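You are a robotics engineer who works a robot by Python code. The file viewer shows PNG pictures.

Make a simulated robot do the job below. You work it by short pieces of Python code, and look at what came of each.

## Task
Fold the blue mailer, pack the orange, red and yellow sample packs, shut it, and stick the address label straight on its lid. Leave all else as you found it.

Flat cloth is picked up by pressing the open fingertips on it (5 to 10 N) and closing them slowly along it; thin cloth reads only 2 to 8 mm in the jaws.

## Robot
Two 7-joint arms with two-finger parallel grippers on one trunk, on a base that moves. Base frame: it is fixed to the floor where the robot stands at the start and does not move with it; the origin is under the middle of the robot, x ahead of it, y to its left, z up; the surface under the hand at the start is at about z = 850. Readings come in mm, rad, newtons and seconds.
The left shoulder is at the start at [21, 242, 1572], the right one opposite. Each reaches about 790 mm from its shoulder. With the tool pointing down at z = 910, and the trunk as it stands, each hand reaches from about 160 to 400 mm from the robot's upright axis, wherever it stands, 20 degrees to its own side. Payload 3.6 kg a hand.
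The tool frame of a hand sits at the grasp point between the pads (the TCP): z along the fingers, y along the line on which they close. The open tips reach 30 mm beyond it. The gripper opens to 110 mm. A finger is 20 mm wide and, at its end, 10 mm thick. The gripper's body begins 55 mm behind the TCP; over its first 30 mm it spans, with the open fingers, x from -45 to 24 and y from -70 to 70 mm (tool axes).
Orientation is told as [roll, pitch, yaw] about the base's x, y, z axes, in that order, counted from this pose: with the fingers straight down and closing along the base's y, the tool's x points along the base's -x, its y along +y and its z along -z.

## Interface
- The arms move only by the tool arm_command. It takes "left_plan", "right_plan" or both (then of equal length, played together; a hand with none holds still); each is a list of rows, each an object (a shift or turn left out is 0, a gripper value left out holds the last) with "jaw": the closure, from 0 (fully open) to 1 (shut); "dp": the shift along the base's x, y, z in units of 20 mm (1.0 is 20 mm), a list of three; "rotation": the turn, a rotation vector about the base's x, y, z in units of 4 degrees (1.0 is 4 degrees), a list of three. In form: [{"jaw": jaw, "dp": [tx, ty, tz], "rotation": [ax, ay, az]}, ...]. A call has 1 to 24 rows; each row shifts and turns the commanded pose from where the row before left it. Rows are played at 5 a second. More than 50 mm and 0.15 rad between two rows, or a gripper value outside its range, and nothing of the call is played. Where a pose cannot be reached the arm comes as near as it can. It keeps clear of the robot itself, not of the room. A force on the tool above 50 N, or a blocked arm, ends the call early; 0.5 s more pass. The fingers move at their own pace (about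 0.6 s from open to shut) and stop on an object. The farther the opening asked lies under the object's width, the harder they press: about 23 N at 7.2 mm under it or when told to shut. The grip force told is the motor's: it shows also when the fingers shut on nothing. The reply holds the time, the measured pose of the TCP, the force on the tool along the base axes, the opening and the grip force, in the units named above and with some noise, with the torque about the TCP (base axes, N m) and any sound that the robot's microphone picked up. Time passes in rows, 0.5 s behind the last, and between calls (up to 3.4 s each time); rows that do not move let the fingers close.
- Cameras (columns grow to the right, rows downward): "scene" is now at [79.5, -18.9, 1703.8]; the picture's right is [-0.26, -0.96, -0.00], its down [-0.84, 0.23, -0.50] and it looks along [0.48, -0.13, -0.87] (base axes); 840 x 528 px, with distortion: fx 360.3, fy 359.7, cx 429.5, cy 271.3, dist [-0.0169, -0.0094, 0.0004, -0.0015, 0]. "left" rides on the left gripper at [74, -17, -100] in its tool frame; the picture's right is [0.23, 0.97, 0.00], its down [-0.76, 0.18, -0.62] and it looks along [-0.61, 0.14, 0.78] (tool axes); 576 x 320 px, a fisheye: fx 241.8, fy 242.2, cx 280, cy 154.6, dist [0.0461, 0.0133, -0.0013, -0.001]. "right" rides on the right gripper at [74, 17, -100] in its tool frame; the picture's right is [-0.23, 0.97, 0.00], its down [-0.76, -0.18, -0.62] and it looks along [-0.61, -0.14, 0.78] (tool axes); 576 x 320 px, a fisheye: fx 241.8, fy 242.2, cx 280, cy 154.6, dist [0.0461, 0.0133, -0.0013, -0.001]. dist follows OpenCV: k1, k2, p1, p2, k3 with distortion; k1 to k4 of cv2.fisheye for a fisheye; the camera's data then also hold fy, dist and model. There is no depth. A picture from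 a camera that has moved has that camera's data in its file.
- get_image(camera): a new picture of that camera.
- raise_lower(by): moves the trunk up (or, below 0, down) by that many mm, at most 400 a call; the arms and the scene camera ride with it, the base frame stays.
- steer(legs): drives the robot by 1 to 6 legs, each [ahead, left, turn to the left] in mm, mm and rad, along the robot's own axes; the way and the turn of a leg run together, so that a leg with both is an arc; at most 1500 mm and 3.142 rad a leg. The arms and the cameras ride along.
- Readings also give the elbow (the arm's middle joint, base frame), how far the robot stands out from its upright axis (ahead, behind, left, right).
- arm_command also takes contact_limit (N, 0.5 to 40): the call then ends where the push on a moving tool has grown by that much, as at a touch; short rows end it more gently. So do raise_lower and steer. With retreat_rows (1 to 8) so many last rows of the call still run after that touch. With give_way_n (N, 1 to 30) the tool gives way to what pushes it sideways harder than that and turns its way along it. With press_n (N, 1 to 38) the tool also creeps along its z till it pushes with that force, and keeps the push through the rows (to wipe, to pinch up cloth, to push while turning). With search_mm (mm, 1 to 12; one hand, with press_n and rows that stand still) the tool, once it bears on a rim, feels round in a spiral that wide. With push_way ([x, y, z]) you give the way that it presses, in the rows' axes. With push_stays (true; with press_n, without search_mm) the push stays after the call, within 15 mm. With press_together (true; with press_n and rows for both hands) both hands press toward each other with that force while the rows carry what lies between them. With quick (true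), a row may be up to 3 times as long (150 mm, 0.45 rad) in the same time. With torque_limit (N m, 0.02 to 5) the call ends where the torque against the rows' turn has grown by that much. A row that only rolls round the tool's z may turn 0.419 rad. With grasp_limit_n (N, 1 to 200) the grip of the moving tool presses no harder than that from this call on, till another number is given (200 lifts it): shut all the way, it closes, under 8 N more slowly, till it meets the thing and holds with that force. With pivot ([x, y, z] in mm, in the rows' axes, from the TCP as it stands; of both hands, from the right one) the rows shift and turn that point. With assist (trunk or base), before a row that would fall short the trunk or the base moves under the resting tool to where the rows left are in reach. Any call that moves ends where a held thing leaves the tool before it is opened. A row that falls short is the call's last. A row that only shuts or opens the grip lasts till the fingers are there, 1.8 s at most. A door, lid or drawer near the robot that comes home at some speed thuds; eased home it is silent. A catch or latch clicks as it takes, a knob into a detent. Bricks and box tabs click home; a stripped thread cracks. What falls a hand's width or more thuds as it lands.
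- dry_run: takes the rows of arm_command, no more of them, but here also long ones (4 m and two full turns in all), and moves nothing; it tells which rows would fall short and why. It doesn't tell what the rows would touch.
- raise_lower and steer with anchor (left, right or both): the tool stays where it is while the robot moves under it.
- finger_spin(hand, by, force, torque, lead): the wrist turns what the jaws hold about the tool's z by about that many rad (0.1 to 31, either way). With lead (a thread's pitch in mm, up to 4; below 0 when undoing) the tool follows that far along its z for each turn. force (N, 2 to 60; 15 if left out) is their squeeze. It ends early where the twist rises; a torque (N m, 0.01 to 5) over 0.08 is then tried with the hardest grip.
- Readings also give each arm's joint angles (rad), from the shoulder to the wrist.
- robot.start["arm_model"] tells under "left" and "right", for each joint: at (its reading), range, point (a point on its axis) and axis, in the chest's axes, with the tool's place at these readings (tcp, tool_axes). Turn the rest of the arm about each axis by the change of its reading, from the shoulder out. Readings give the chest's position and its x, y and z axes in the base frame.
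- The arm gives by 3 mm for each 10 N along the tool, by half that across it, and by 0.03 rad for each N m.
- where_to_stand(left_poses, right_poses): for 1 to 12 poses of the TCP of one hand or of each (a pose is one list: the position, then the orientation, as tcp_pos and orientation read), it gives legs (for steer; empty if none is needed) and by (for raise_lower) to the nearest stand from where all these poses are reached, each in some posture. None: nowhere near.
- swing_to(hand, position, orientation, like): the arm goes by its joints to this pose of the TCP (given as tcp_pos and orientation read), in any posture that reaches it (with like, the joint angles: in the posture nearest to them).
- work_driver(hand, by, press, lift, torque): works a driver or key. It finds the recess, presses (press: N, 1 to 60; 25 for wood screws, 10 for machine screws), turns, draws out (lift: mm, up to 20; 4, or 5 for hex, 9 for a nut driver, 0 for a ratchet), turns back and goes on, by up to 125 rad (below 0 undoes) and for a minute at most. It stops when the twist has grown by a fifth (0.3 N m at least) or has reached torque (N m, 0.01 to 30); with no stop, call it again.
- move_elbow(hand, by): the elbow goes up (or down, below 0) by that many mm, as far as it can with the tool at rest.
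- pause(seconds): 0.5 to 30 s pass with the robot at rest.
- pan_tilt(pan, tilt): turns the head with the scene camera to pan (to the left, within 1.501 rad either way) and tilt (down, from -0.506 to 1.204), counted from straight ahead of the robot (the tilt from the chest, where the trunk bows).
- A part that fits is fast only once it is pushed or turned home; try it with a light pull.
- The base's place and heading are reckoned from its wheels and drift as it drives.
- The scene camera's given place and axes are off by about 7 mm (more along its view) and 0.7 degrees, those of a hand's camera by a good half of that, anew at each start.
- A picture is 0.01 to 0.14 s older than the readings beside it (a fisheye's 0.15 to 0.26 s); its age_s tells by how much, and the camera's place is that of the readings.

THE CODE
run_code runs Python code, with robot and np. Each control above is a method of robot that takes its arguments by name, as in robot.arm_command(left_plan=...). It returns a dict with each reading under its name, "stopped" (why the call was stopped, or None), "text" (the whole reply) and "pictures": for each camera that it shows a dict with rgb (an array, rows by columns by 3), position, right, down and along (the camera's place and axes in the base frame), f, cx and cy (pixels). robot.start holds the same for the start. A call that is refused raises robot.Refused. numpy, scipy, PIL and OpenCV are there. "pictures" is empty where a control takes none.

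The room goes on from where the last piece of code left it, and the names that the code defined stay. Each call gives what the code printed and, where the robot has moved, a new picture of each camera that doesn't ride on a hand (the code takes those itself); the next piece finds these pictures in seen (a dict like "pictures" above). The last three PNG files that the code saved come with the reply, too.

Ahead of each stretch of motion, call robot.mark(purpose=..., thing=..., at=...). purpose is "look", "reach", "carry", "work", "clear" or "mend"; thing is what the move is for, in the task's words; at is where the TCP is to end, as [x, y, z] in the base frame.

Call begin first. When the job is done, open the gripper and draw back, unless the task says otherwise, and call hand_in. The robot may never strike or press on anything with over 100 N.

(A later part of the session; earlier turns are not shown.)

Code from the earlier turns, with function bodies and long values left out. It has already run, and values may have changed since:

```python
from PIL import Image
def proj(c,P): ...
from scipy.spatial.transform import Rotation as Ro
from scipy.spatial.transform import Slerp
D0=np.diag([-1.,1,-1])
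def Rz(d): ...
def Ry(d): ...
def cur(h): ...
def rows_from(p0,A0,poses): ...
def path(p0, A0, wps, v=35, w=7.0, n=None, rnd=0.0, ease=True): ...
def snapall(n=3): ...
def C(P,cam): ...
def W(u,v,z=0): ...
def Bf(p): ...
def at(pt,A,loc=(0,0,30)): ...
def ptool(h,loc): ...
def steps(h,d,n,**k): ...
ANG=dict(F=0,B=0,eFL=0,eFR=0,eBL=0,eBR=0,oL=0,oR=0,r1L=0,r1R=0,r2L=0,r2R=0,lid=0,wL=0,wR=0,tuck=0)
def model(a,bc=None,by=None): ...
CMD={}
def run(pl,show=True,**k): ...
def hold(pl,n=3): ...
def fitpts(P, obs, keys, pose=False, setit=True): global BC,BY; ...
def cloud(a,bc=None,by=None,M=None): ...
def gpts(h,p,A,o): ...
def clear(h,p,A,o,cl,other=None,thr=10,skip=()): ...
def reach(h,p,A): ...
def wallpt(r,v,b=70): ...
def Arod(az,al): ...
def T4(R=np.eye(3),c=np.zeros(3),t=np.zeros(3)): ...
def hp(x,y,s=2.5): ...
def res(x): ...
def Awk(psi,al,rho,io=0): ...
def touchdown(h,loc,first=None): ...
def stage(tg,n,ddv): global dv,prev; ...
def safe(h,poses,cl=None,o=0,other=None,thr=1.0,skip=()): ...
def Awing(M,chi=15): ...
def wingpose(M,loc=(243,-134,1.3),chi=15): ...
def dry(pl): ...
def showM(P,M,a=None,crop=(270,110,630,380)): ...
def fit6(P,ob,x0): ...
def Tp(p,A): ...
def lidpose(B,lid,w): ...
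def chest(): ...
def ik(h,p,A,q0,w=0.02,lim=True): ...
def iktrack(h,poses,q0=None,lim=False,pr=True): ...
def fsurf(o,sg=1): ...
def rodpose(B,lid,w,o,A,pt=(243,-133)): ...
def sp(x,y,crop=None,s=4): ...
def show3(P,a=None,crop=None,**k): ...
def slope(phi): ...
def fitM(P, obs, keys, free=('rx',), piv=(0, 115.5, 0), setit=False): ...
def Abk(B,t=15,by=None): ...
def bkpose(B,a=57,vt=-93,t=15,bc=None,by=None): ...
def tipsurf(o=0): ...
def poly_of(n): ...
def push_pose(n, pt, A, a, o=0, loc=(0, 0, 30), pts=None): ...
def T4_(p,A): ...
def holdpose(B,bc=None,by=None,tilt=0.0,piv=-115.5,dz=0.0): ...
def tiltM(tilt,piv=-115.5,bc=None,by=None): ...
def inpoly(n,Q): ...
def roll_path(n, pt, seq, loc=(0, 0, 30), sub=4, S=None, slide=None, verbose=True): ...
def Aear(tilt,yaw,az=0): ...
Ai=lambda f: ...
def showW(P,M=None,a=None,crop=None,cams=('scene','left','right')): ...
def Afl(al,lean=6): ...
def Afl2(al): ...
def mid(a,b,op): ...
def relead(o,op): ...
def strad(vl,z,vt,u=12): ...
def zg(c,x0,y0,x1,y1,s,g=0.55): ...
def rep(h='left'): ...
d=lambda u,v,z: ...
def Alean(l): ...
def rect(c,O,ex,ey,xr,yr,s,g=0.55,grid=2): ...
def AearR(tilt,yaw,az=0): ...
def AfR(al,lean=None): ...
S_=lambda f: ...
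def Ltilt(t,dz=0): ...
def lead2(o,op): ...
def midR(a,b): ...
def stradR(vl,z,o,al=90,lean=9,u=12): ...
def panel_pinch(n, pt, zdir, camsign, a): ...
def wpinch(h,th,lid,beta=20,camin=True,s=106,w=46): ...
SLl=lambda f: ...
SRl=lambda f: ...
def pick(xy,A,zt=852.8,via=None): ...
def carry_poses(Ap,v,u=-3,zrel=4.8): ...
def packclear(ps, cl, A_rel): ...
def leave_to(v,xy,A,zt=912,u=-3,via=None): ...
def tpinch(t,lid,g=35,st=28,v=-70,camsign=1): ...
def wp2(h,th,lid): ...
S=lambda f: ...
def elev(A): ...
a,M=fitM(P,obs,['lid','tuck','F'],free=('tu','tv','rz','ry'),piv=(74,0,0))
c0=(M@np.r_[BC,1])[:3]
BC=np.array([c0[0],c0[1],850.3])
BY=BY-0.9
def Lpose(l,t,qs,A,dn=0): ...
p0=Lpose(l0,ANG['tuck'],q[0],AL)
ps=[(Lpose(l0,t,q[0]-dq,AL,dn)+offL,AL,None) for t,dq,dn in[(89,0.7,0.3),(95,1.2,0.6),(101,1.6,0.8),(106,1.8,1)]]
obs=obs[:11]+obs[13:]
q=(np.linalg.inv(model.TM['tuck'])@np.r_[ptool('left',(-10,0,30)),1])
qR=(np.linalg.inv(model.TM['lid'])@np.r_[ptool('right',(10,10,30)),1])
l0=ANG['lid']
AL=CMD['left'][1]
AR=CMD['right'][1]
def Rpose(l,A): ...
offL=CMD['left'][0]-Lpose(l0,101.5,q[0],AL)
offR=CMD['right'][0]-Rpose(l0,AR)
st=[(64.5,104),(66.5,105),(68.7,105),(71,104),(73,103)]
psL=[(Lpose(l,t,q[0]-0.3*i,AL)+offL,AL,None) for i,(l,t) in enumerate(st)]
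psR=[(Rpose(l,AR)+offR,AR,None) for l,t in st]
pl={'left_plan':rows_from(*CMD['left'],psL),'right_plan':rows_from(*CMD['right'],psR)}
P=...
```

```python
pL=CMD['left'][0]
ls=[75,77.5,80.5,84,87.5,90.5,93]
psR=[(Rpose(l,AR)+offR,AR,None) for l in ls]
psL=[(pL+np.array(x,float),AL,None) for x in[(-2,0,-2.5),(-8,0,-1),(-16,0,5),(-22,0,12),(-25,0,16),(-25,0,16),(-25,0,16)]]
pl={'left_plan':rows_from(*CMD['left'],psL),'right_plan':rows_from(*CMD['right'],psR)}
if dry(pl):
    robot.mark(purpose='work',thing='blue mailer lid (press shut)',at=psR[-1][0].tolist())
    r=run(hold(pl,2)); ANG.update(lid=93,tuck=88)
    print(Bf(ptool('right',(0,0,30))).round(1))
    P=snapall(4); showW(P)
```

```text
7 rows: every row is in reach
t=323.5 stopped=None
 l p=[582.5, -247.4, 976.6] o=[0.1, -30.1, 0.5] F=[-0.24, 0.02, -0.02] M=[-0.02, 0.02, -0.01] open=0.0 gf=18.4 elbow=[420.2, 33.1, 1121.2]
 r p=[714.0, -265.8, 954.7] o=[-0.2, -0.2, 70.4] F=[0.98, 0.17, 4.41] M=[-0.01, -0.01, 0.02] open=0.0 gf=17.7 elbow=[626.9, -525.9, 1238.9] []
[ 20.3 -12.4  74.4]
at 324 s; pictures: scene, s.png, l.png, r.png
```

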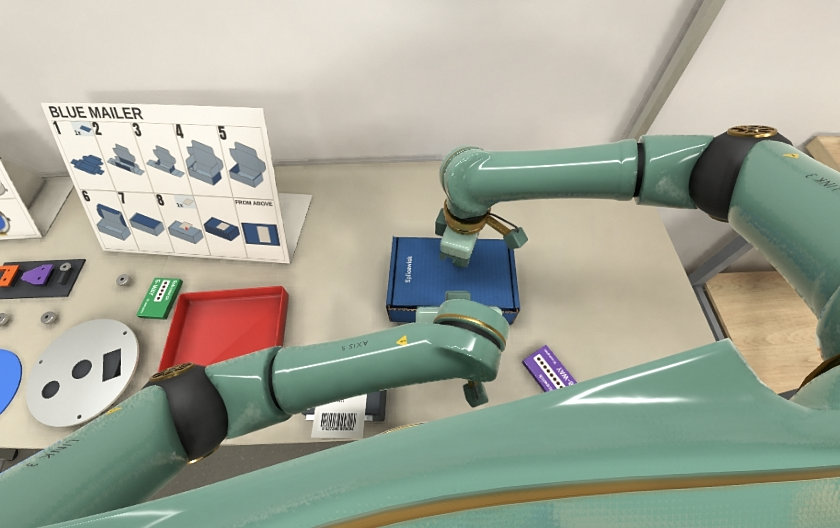

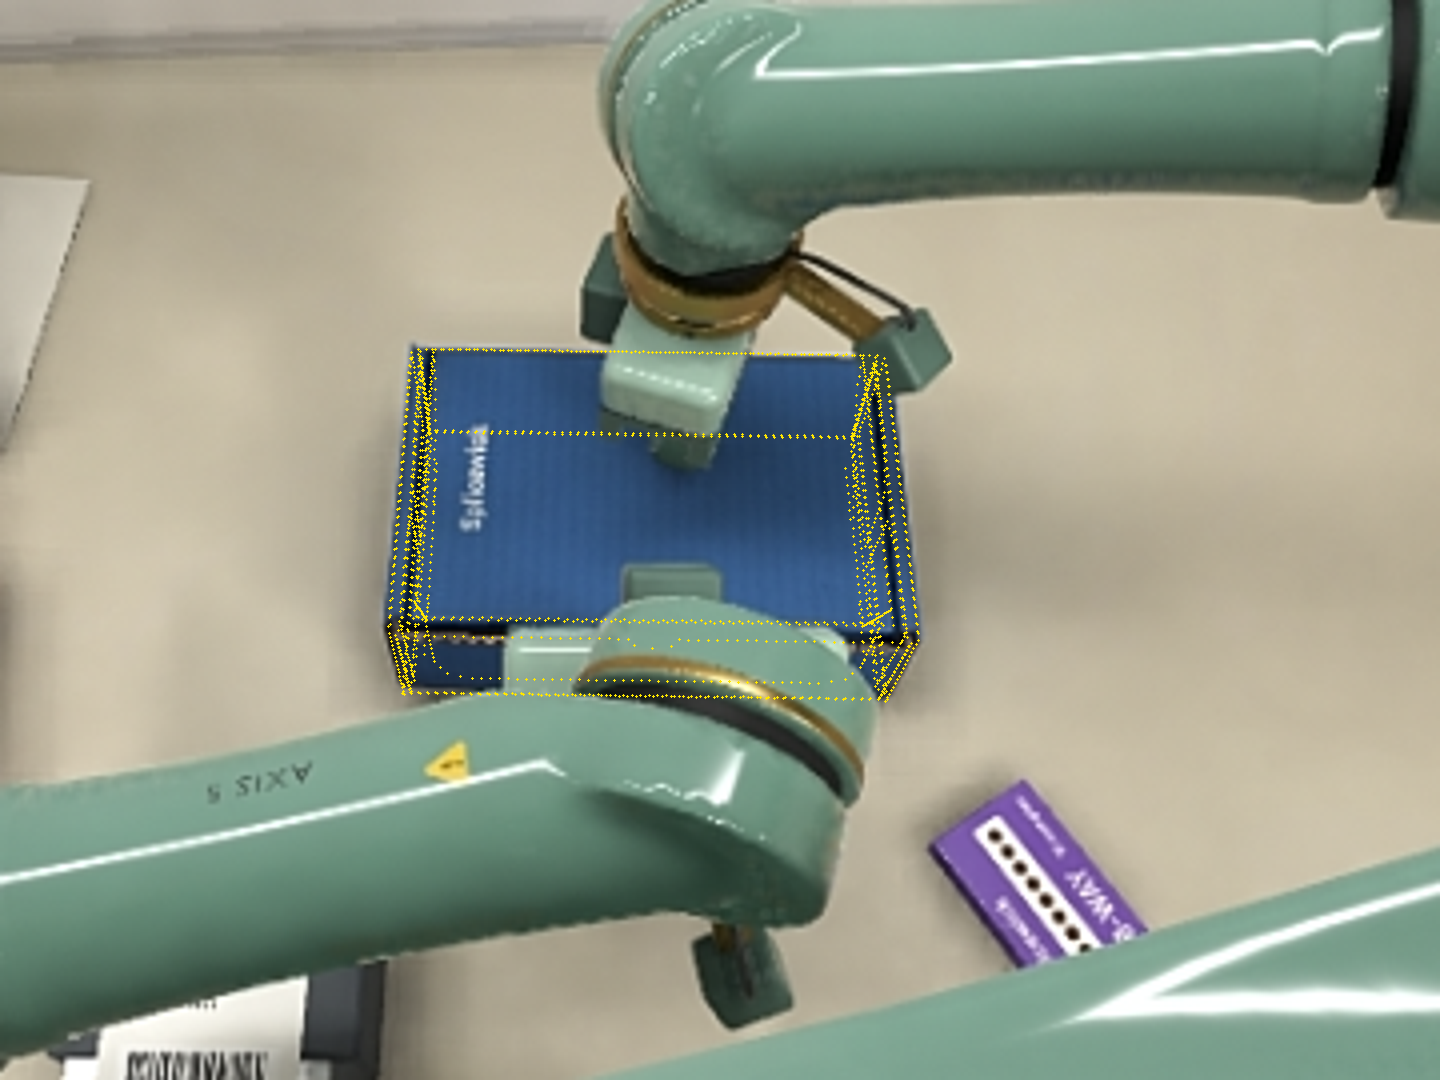

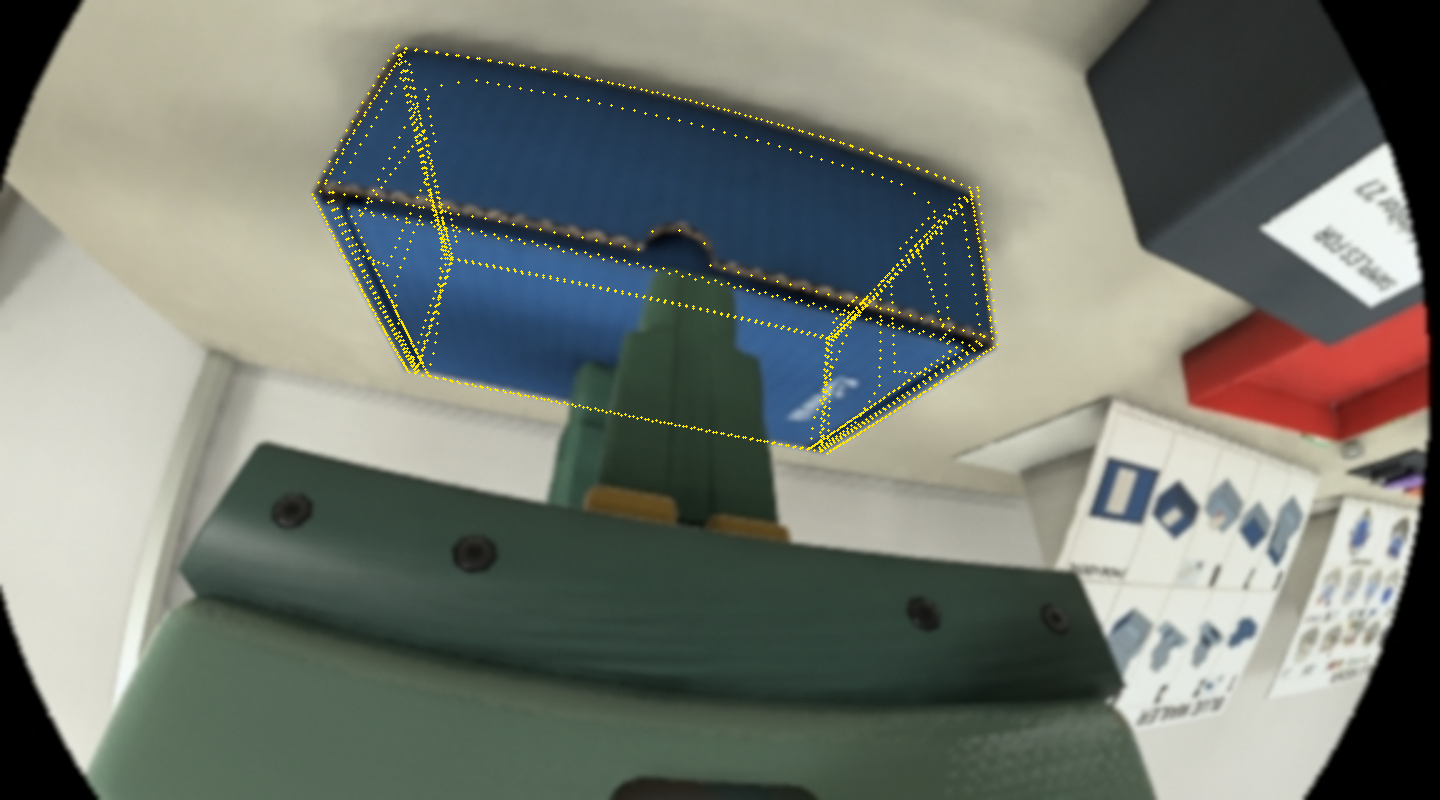

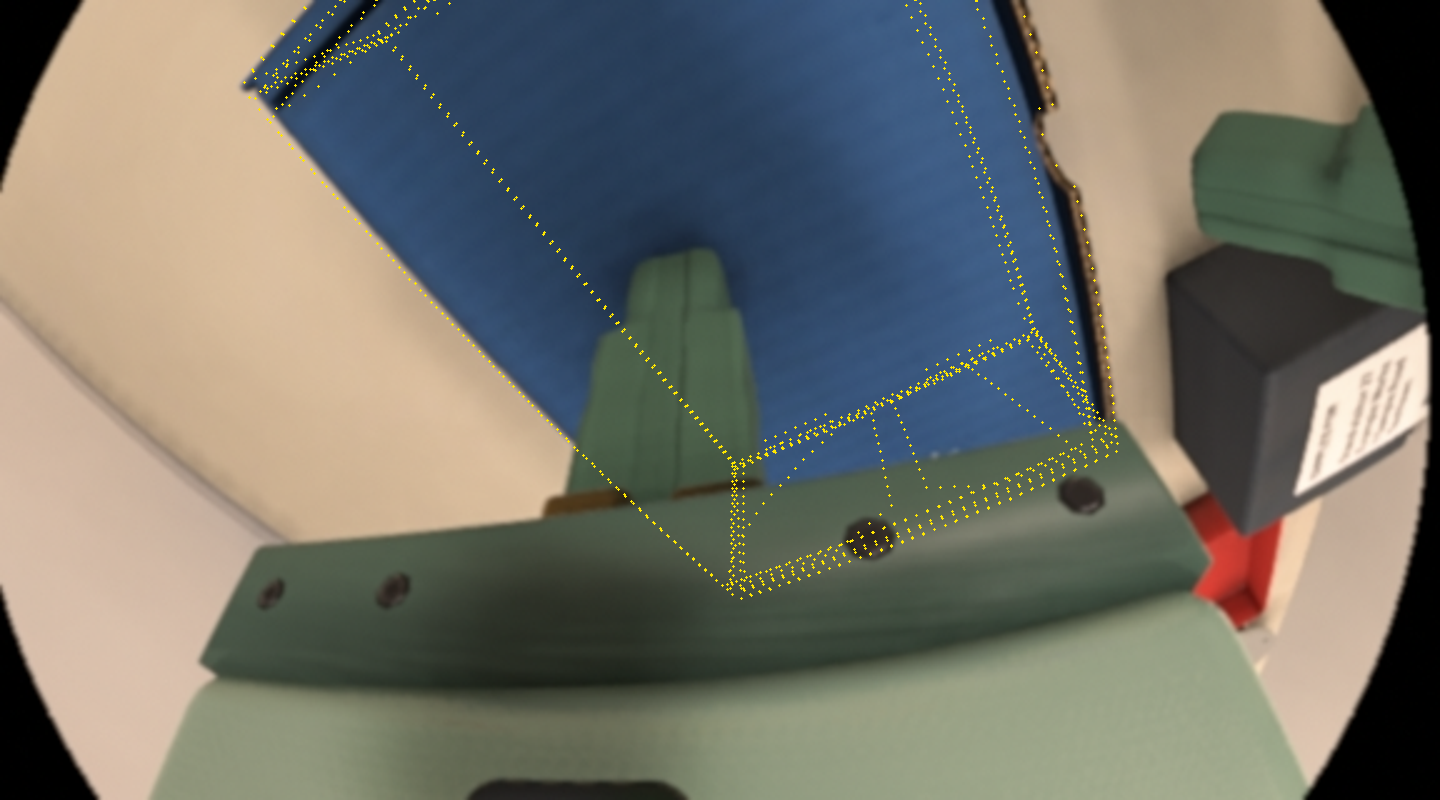

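```python
r=run(hold(steps('right',[0,0,-1.5],3),2),contact_limit=7); print(Bf(ptool('right',(0,0,30))).round(1))
P0=snapall(4)
robot.mark(purpose='clear',thing='blue mailer lid',at=(cur('right')[0]+[0,0,40]).tolist())
r=run(hold({'right_plan':[{'dp':[0,0,z/20]} for z in(4,10,14,12)]},2))
P=snapall(4); showW(P,cams=('right',))
a_=zg(P0['left'],110,50,410,190,4.6); b_=zg(P['left'],110,50,410,190,4.6)
im=Image.new('RGB',(1380,1288)); im.paste(a_,(0,0)); im.paste(b_,(0,644)); im.save('l.png')
```

```text
t=325.0 stopped=stopped in row 5 (right hand): the force on the tool changed by as much as was asked; the commanded pose now lies on the row's line, as far along as the tool got
 l p=[582.3, -247.4, 976.7] o=[0.1, -30.1, 0.5] F=[0.16, -0.1, 0.34] M=[0.01, -0.01, 0.03] open=0.0 gf=18.3 elbow=[420.2, 33.1, 1121.2]
 r p=[713.3, -265.0, 953.2] o=[-0.5, -0.3, 70.4] F=[0.19, -1.0, 10.52] M=[0.0, 0.02, 0.0] open=0.0 gf=17.5 elbow=[627.3, -524.7, 1235.8] []
[ 19.8 -11.6  72.9]
t=326.3 stopped=None
 l p=[582.6, -247.5, 976.5] o=[0.1, -30.1, 0.5] F=[0.2, -0.61, -0.09] M=[0.01, 0.01, 0.0] open=0.0 gf=18.0 elbow=[420.2, 33.1, 1121.2]
 r p=[714.2, -265.8, 992.3] o=[-0.5, -0.3, 70.4] F=[-0.4, -0.4, -0.07] M=[-0.03, -0.02, 0.06] open=0.0 gf=17.6 elbow=[631.8, -536.4, 1255.1] []
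at 326 s; pictures: scene, r.png, l.png
```

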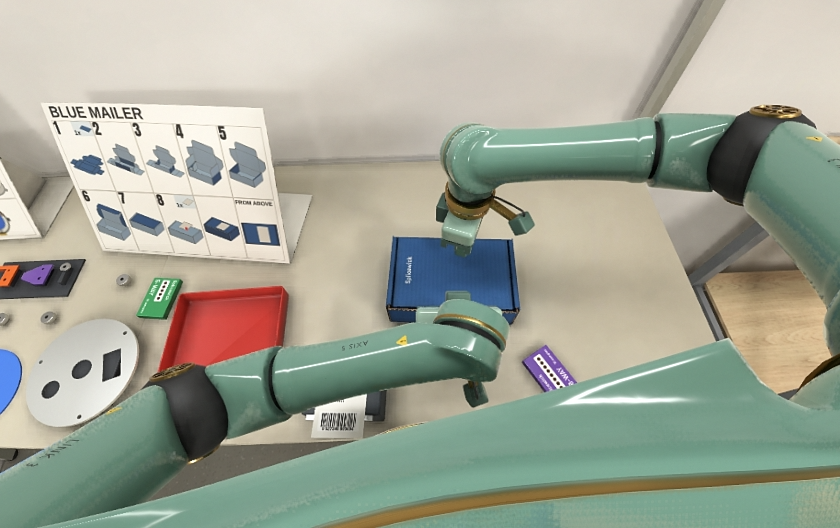

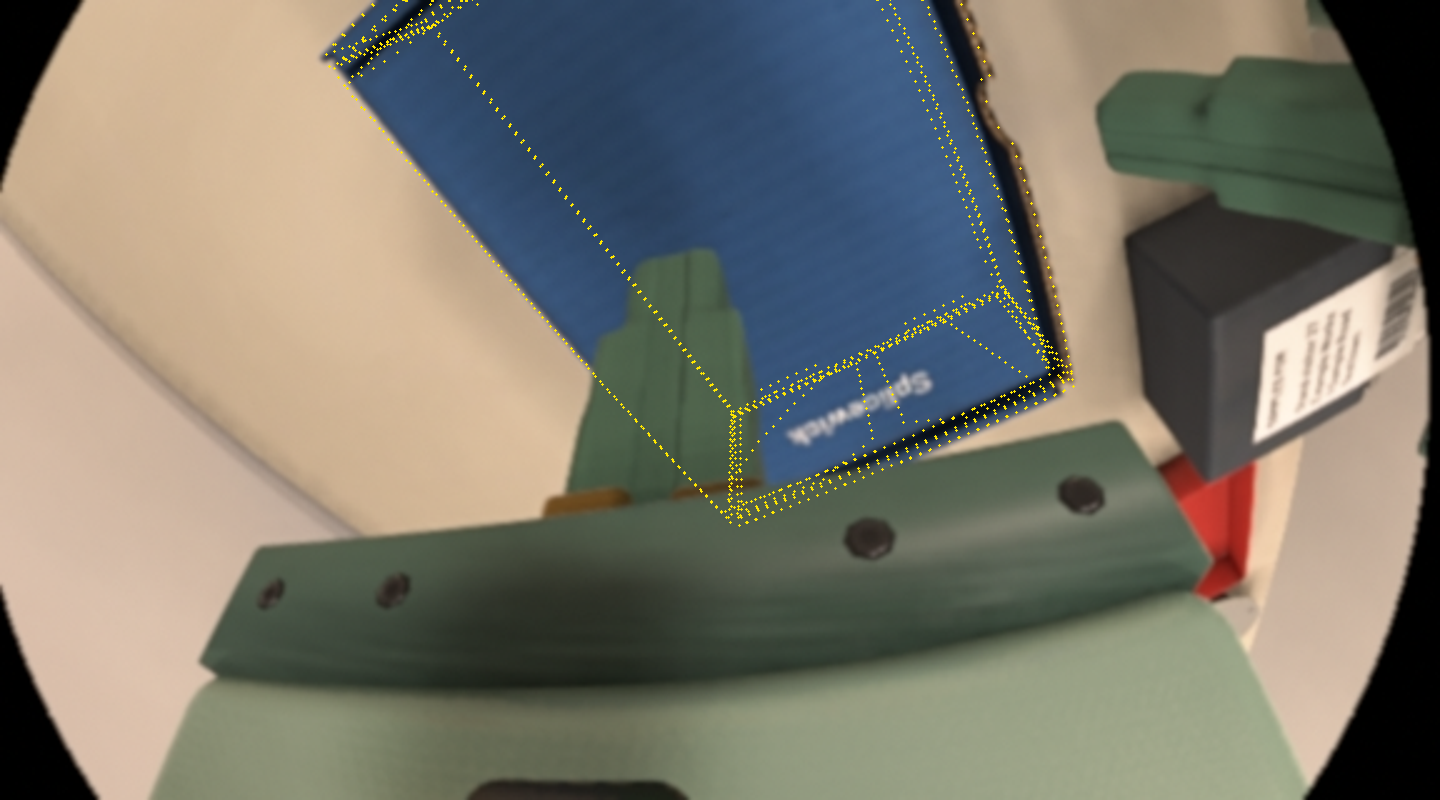

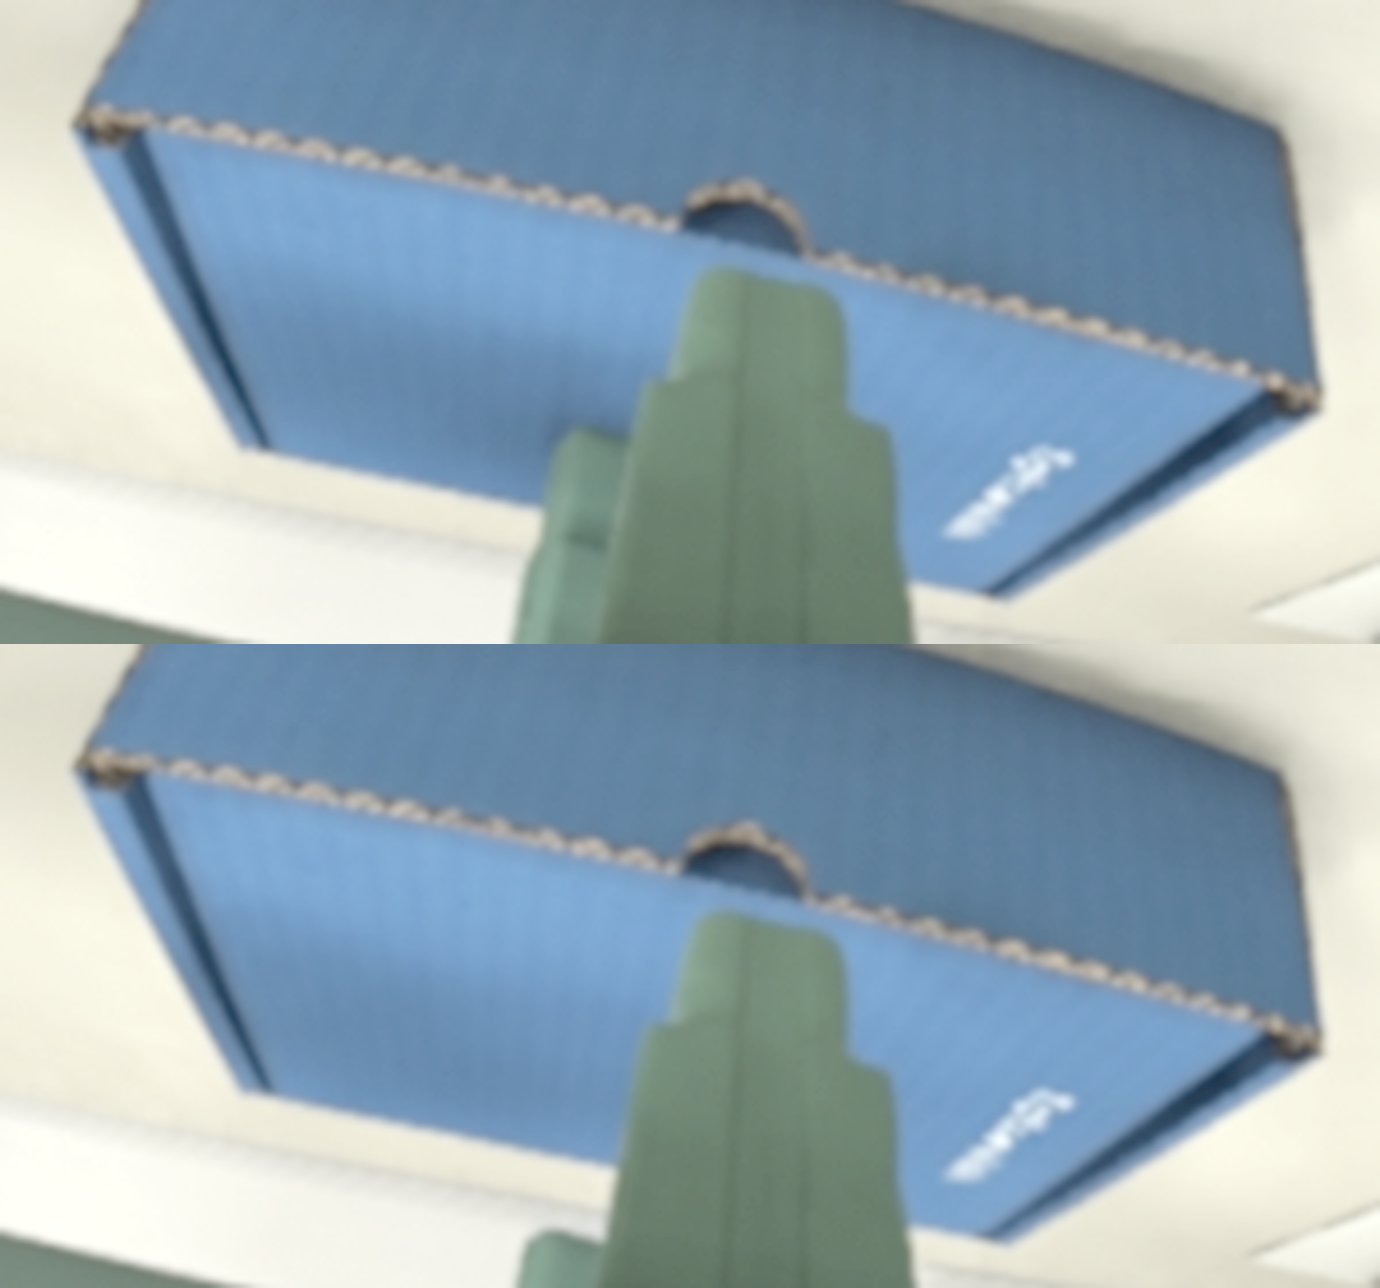

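```python
ANG.update(lid=94.5,tuck=87,wL=89,wR=89)
def Alab(az,pitch=0):
    z=np.array([np.cos(np.radians(az)),np.sin(np.radians(az)),0]); y=np.array([0,0,1.]); return Ry(pitch)@np.c_[np.cross(y,z),y,z]
cl=cloud(ANG)
for az in(-25,-35,-45):
    Ak=Alab(az); pk=at([430,-74,931],Ak); pre=pk-Ak[:,2]*45
    pL,AL=CMD['left']; sl=Slerp([0,1],Ro.from_matrix([AL,Ak])); S=lambda f: sl([f])[0].as_matrix()
    wp=[(at([560,-190,985],S(0.15)),S(0.15),30),(at([470,-80,1000],S(0.55)),S(0.55),30),(at([395,-45,972],S(0.92)),S(0.92),30),(pre,Ak,30)]
    tr=path(pL,AL,wp,v=30,w=7.5,rnd=15)
    Ap=Rz(BY)@Alab(az,18); pp=at(W(-42,4,92),Ap)
    print('az',az,safe('left',tr,cl,o=30,thr=12,other=('right',*cur('right'),0)),clear('left',pk,Ak,30,cl,thr=12),clear('left',pp,Ap,10,cl,thr=20))
    dry({'left_plan':rows_from(pL,AL,tr+[(pk,Ak,0),(pk+[-10,0,50],Ak,0),(pk+[30,-20,90],Ak,0),(pp+[-60,40,50],Ap,0),(pp,Ap,0)])})
```

```text
az -25 True [] ['cam/disp -1', 'wrist/disp 15', 'cam/label 15', 'f-/F 14', 't-/F 8', 'f-/lid 7', 't-/lid 11', 'f-/tuck 15', 't-/tuck 11']
24 rows: left hand would fall short: row 2, 3, 4, 5, 6, 7, 8, 9, 10, 11, 12, 13, 14, 15, 16, 17, 18, 19, 20, 21, 22, 23, 24 (row 2: the arm would meet the robot's body; short by 17.0 mm and 0.07 rad; another posture of the arm reaches the last pose; with assist the robot looks for a place from which the rows are in reach)
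az -35 True ['f-/disp 11'] ['body/disp 10', 'cam/disp 10', 'camarm/disp 16', 'neck/disp 11', 'wrist/disp 7', 'neck/label 19', 'wrist/label 7', 'f-/F 14', 't-/F 8', 'f-/lid 7', 't-/lid 9', 'f-/tuck 15', 't-/tuck 9']
25 rows: left hand would fall short: row 1, 2, 3, 4, 5, 6, 7, 8, 9, 10, 11, 12, 13 (row 1: the arm would meet the robot's body; short by 16.0 mm and 0.07 rad; another posture of the arm reaches the last pose; with assist the robot looks for a place from which the rows are in reach)
  left 18 ['f-/label 12']
az -45 False ['f-/disp 10'] ['body/disp -1', 'neck/disp 3', 'wrist/disp -1', 'neck/label 7', 'wrist/label -1', 'f-/F 14', 't-/F 8', 'body/F 16', 'f-/lid 6', 't-/lid 8', 'f-/tuck 15', 't-/tuck 9']
25 rows: left hand would fall short: row 1, 2, 3, 4, 5, 6, 7, 8, 9, 10, 11, 12, 13 (row 1: the arm would meet the robot's body; short by 20.0 mm and 0.087 rad; another posture of the arm reaches the last pose; with assist the robot looks for a place from which the rows are in reach)
at 326 s; pictures: scene
```

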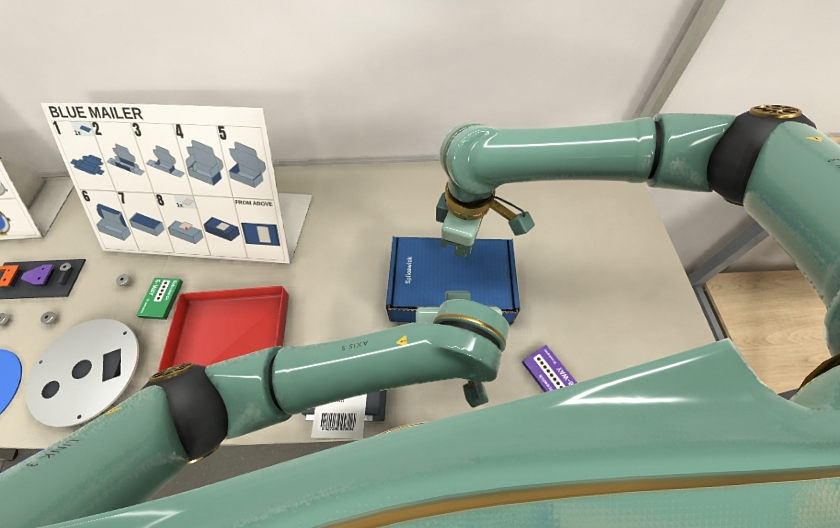

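```python
def transit(Ak,pre):
    pL,AL=CMD['left']
    A1=Rz(-35)@Ry(-35)@Rz(-10)@D0
    A2=Rz(-55)@Ry(-68)@Rz(-60)@D0
    wp=[(at([590,-170,985],A1),A1,30),(at([490,-70,1000],A2),A2,30),(at([400,-48,972],Ak),Ak,30),(pre,Ak,30)]
    return path(pL,AL,wp,v=30,w=7.5,rnd=18)
for az,yy in[(-25,-80),(-30,-82),(-35,-86)]:
    Ak=Alab(az); pk=at([430,yy,931],Ak); pre=pk-Ak[:,2]*42
    tr=transit(Ak,pre)
    print('az',az,safe('left',tr,cl,o=30,thr=12,other=('right',*cur('right'),0)),clear('left',pk,Ak,30,cl,thr=12))
    for pitch in(12,18,25):
        Ap=Rz(BY)@Alab(az,pitch); pp=at(W(-42,yy+78,88),Ap); print('  ',pitch,[x for x in clear('left',pp,Ap,10,cl,thr=25) if 'disp' in x or 'body' in x or 'side' in x])
    dry({'left_plan':rows_from(*CMD['left'],tr[1::2]+[tr[-1],(pk,Ak,0),(pk+[-10,0,50],Ak,0),(pk+[50,0,90],Ak,0),(pp+[-20,40,50],Ap,0),(pp,Ap,0),(pp+[-25,15,5],Ap,0)])})
print(Alab(-30)[:,0].round(2), (Rz(-55)@Ry(-68)@Rz(-60)@D0)[:,[0,2]].T.round(2))
```

```text
az -25 True []
   12 ['cam/disp -13', 'camarm/disp 6', 'neck/disp 16', 'wrist/disp -7']
   18 ['cam/disp -5', 'camarm/disp 18', 'wrist/disp 12']
   25 ['cam/disp 7']
20 rows: every row is in reach
az -30 True []
   12 ['cam/disp -5', 'camarm/disp 4', 'neck/disp 7', 'wrist/disp -13']
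   18 ['cam/disp -0', 'camarm/disp 15', 'neck/disp 18', 'wrist/disp 7']
   25 ['cam/disp 8']
20 rows: every row is in reach
  left 24 ['f-/label 12']
az -35 False ['f-/disp 11']
   12 ['body/disp 22', 'cam/disp 6', 'camarm/disp 2', 'neck/disp 1', 'wrist/disp -15']
   18 ['body/disp 22', 'cam/disp 8', 'camarm/disp 12', 'neck/disp 12', 'wrist/disp 3']
   25 ['body/disp 22', 'cam/disp 13', 'camarm/disp 24', 'wrist/disp 24']
20 rows: every row is in reach
[0.5  0.87 0.  ] [[ 0.6   0.65 -0.46]
 [ 0.53 -0.76 -0.37]]
at 326 s; pictures: scene
```

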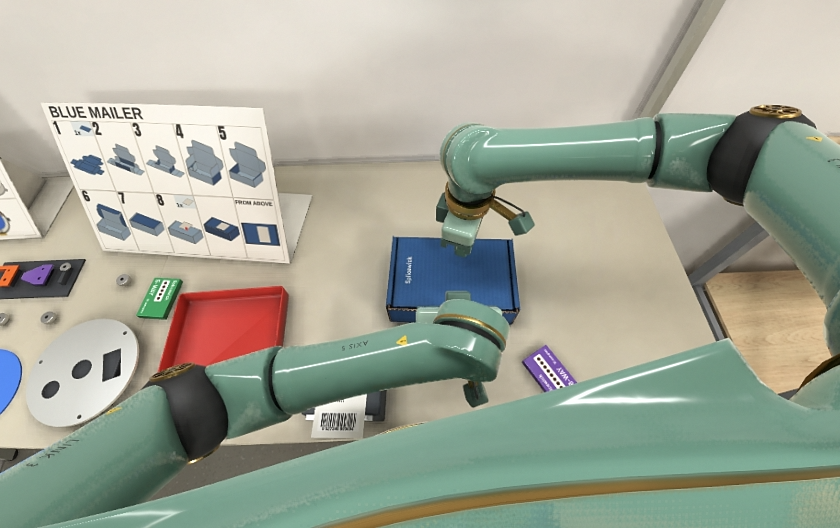

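```python
AZ=-28
Ak=Alab(AZ); pk=at([430,-78,931],Ak); pre=pk-Ak[:,2]*42
tr=transit(Ak,pre); AR=CMD['right'][1]
t0=W(2,-6,69.8)
r1=path(*CMD['right'],[(at(t0+[0,0,10],AR),AR,None)],v=16)+[(at(t0+[0,0,3],AR),AR,None),(at(t0,AR),AR,None)]
r2=path(at(t0,AR),AR,[(at(t0+[0,-75,0],AR),AR,None)],n=7)
r3=path(r2[-1][0],AR,[(at(t0+[0,-75,14],AR),AR,None),(at(t0+[42,-88,68],AR),AR,None)],v=20,rnd=6)
psR=r1+r2+r3; n=max(len(psR),len(tr)); print(len(r1),len(r2),len(r3),len(tr))
psR+= [psR[-1]]*(n-len(psR)); psL=tr+[tr[-1]]*(n-len(tr))
ok=safe('left',psL,cl,o=30,thr=12,other=[('right',p,A,0) for p,A,_ in psR])
pl={'left_plan':rows_from(*CMD['left'],psL),'right_plan':rows_from(*CMD['right'],psR)}; ok&=dry(pl)
BCo=BC.copy(); BC=BCo+[0,-75,0]; cl2=cloud(ANG)
for pitch in(5,12,20):
    Ap=Rz(BY)@Alab(AZ,pitch); pp=at(W(-42,0,88),Ap); print(pitch,[x for x in clear('left',pp,Ap,10,cl2,thr=25) if 'disp' in x or 'body' in x or 'side' in x or 'purple' in x])
    dry({'left_plan':rows_from(*CMD['left'],tr[1::2]+[tr[-1],(pk,Ak,0),(pk+[-10,0,50],Ak,0),(pk+[60,0,90],Ak,0),(pk+[160,-70,70],Ak,0),(pp+[0,40,50],Ap,0),(pp,Ap,0),(pp+[-25,15,5],Ap,0)])})
BC=BCo; print(ok)
```

```text
5 7 5 26
26 rows: every row is in reach
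5 []
21 rows: every row is in reach
12 []
21 rows: every row is in reach
20 []
21 rows: every row is in reach
True
at 326 s; pictures: scene
```

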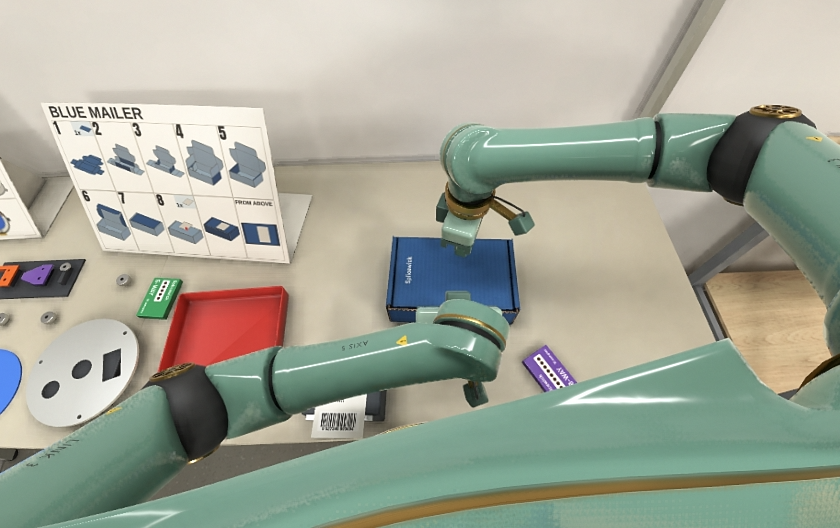

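```python
robot.mark(purpose='carry',thing='blue mailer (draw it clear of the label dispenser)',at=r2[-1][0].tolist())
r=run({k:v[:12] for k,v in pl.items()})
if not r['bad']:
    robot.mark(purpose='reach',thing='address label',at=pk.tolist())
    r=run(hold({'left_plan':rows_from(*CMD['left'],psL[12:]),'right_plan':rows_from(*CMD['right'],psR[12:])},2))
BC=BCo+[0,-75,0]
P=snapall(6); CR=[290,190,650,460]; showW(P)
```

```text
t=329.8 stopped=None
 l p=[529.0, -107.4, 1013.1] o=[36.0, -40.9, -88.6] F=[0.5, 0.2, 0.1] M=[-0.01, 0.02, -0.02] open=29.8 gf=0.0 elbow=[368.5, 261.2, 1219.3]
 r p=[696.1, -332.7, 951.0] o=[-0.4, -0.6, 70.5] F=[-0.6, 3.0, 6.4] M=[0.02, 0.0, 0.01] open=0.0 gf=18.1 elbow=[604.4, -588.1, 1247.8] []
t=333.1 stopped=None
 l p=[367.7, -44.7, 931.2] o=[90.1, 0.2, -117.9] F=[-0.25, 0.52, -0.24] M=[0.01, -0.01, 0.0] open=29.8 gf=0.2 elbow=[187.2, 234.5, 1145.0]
 r p=[738.5, -347.3, 1017.4] o=[-0.3, -0.2, 70.4] F=[-0.25, 0.11, 0.46] M=[-0.03, -0.04, 0.03] open=0.0 gf=18.1 elbow=[615.4, -596.4, 1282.3] []
at 333 s; pictures: scene, s.png, l.png, r.png
```

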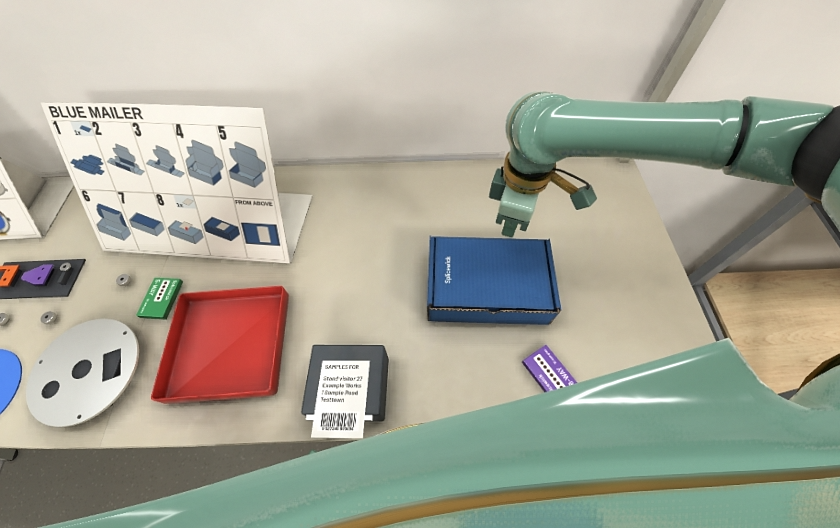

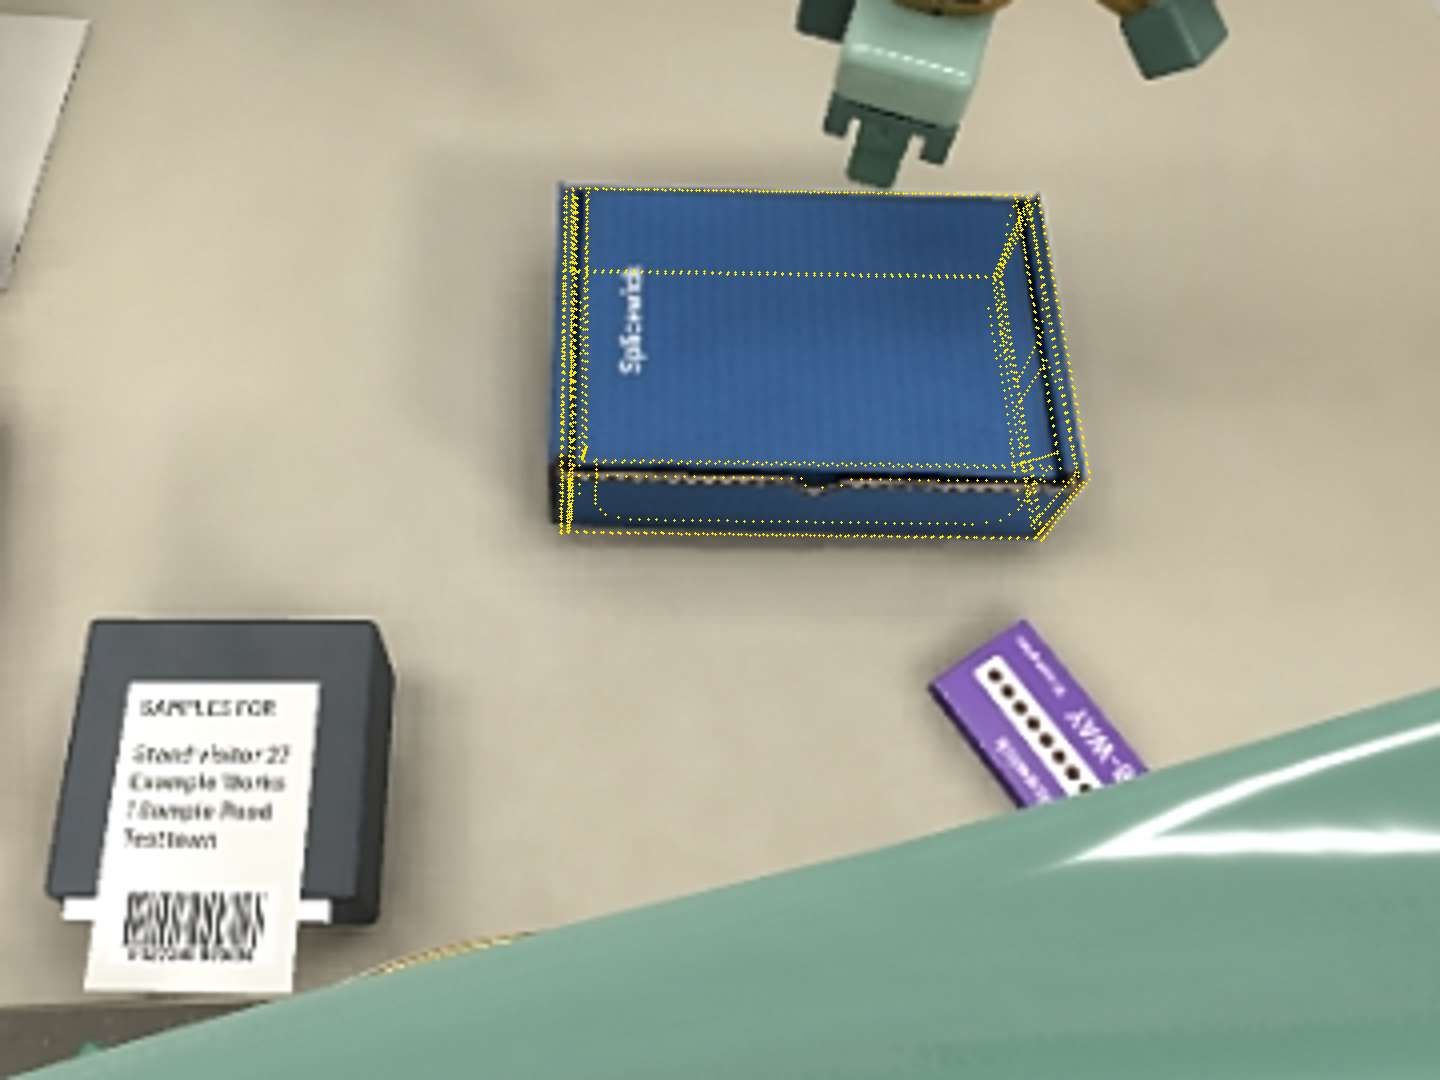

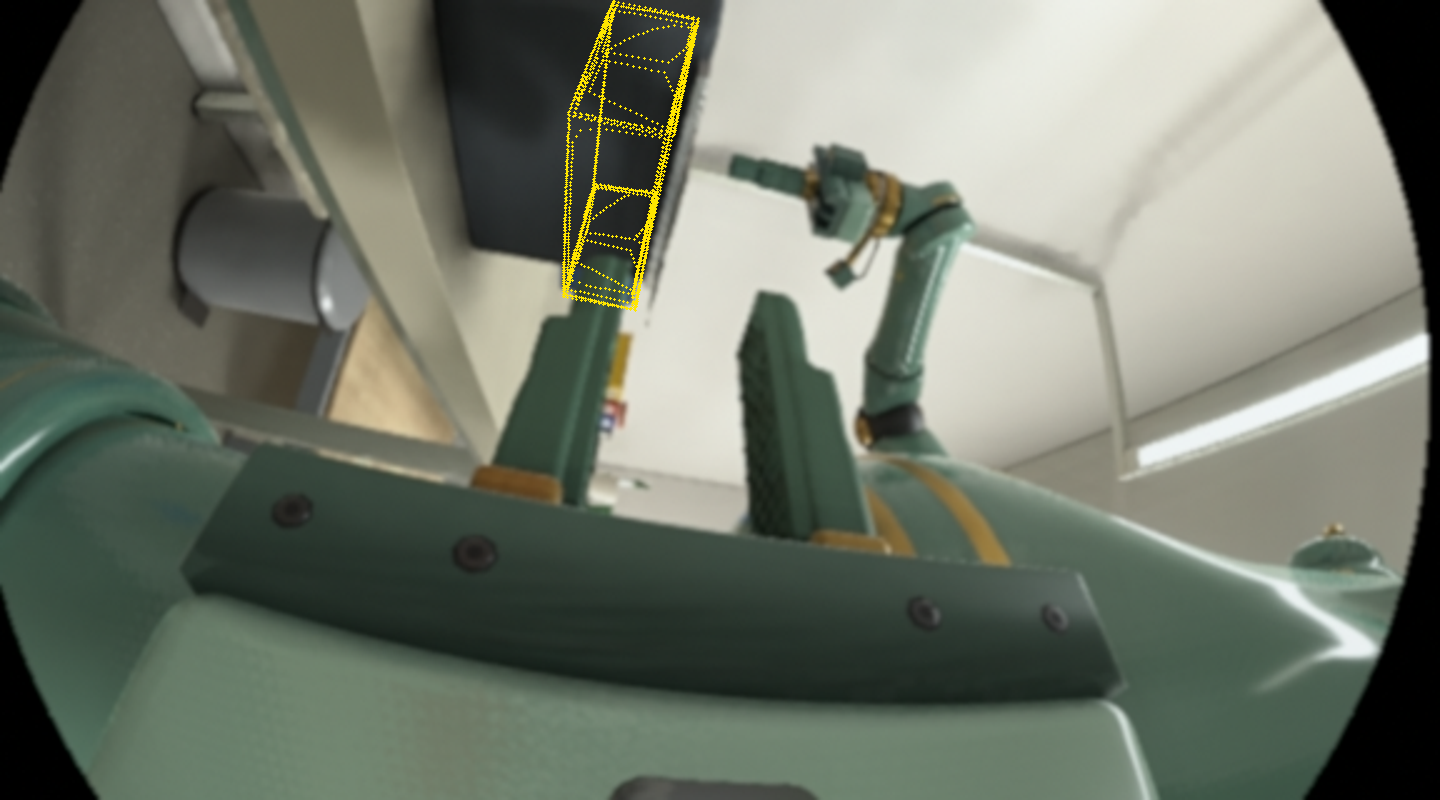

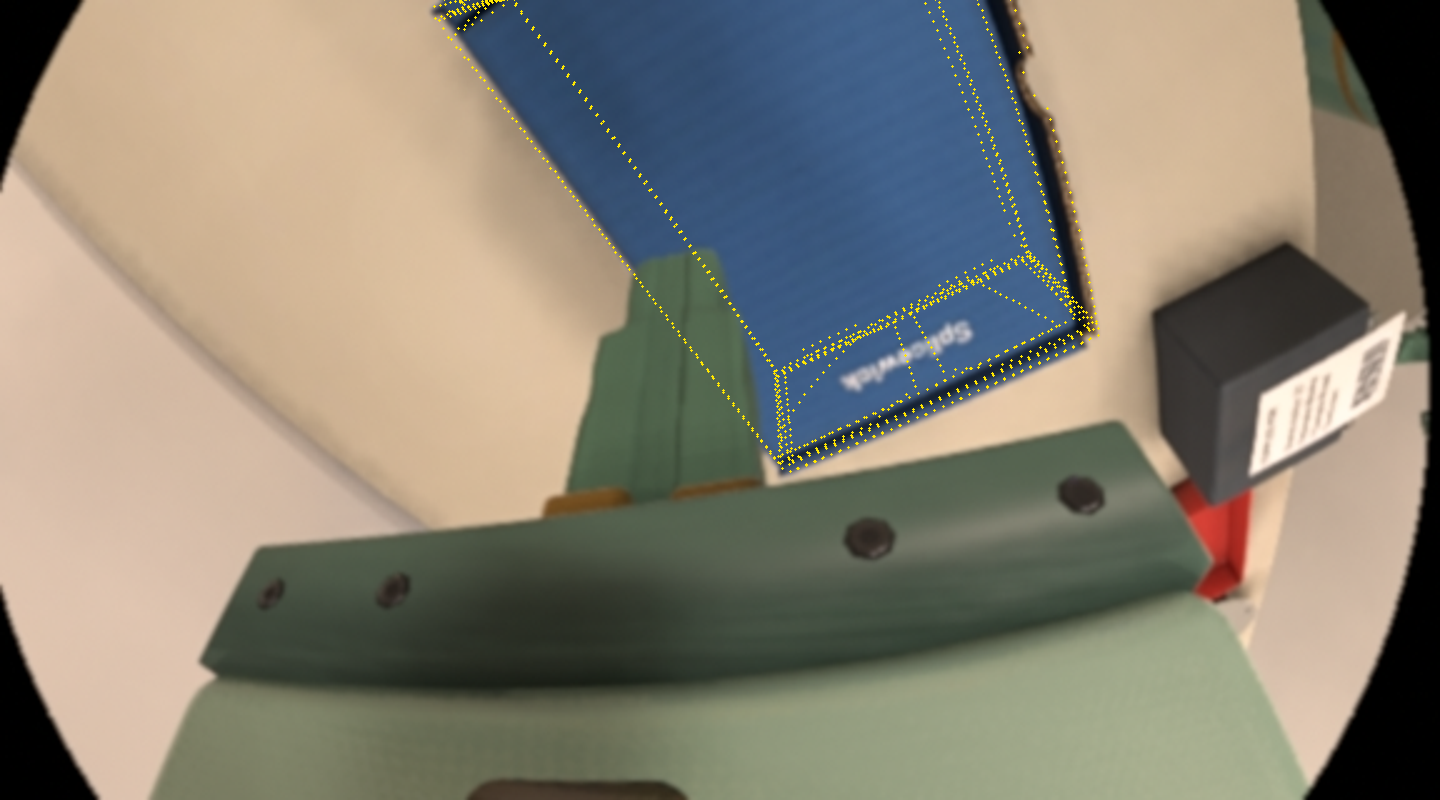

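```python
P=snapall(16)
zg(P['left'],215,0,315,150,8,g=1.0).save('l.png'); zg(P['scene'],295,340,395,445,10,g=1.3).save('s.png'); zg(P['right'],480,110,576,206,10,g=1.3).save('r.png')
c=C(P,'left'); print(c['position'])
for X in[(415,-116,931),(415,-41,931),(440,-116,931),(440,-41,931)]: print(X,((proj(c,np.array([X],float))[0]+0.5-[215,0])*8).round())
```

```text
[315.58369191  67.00271833 917.66053257]
(415, -116, 931) [ 402. 1085.]
(415, -41, 931) [549. 627.]
(440, -116, 931) [432. 895.]
(440, -41, 931) [580. 407.]
at 333 s; pictures: l.png, s.png, r.png
```

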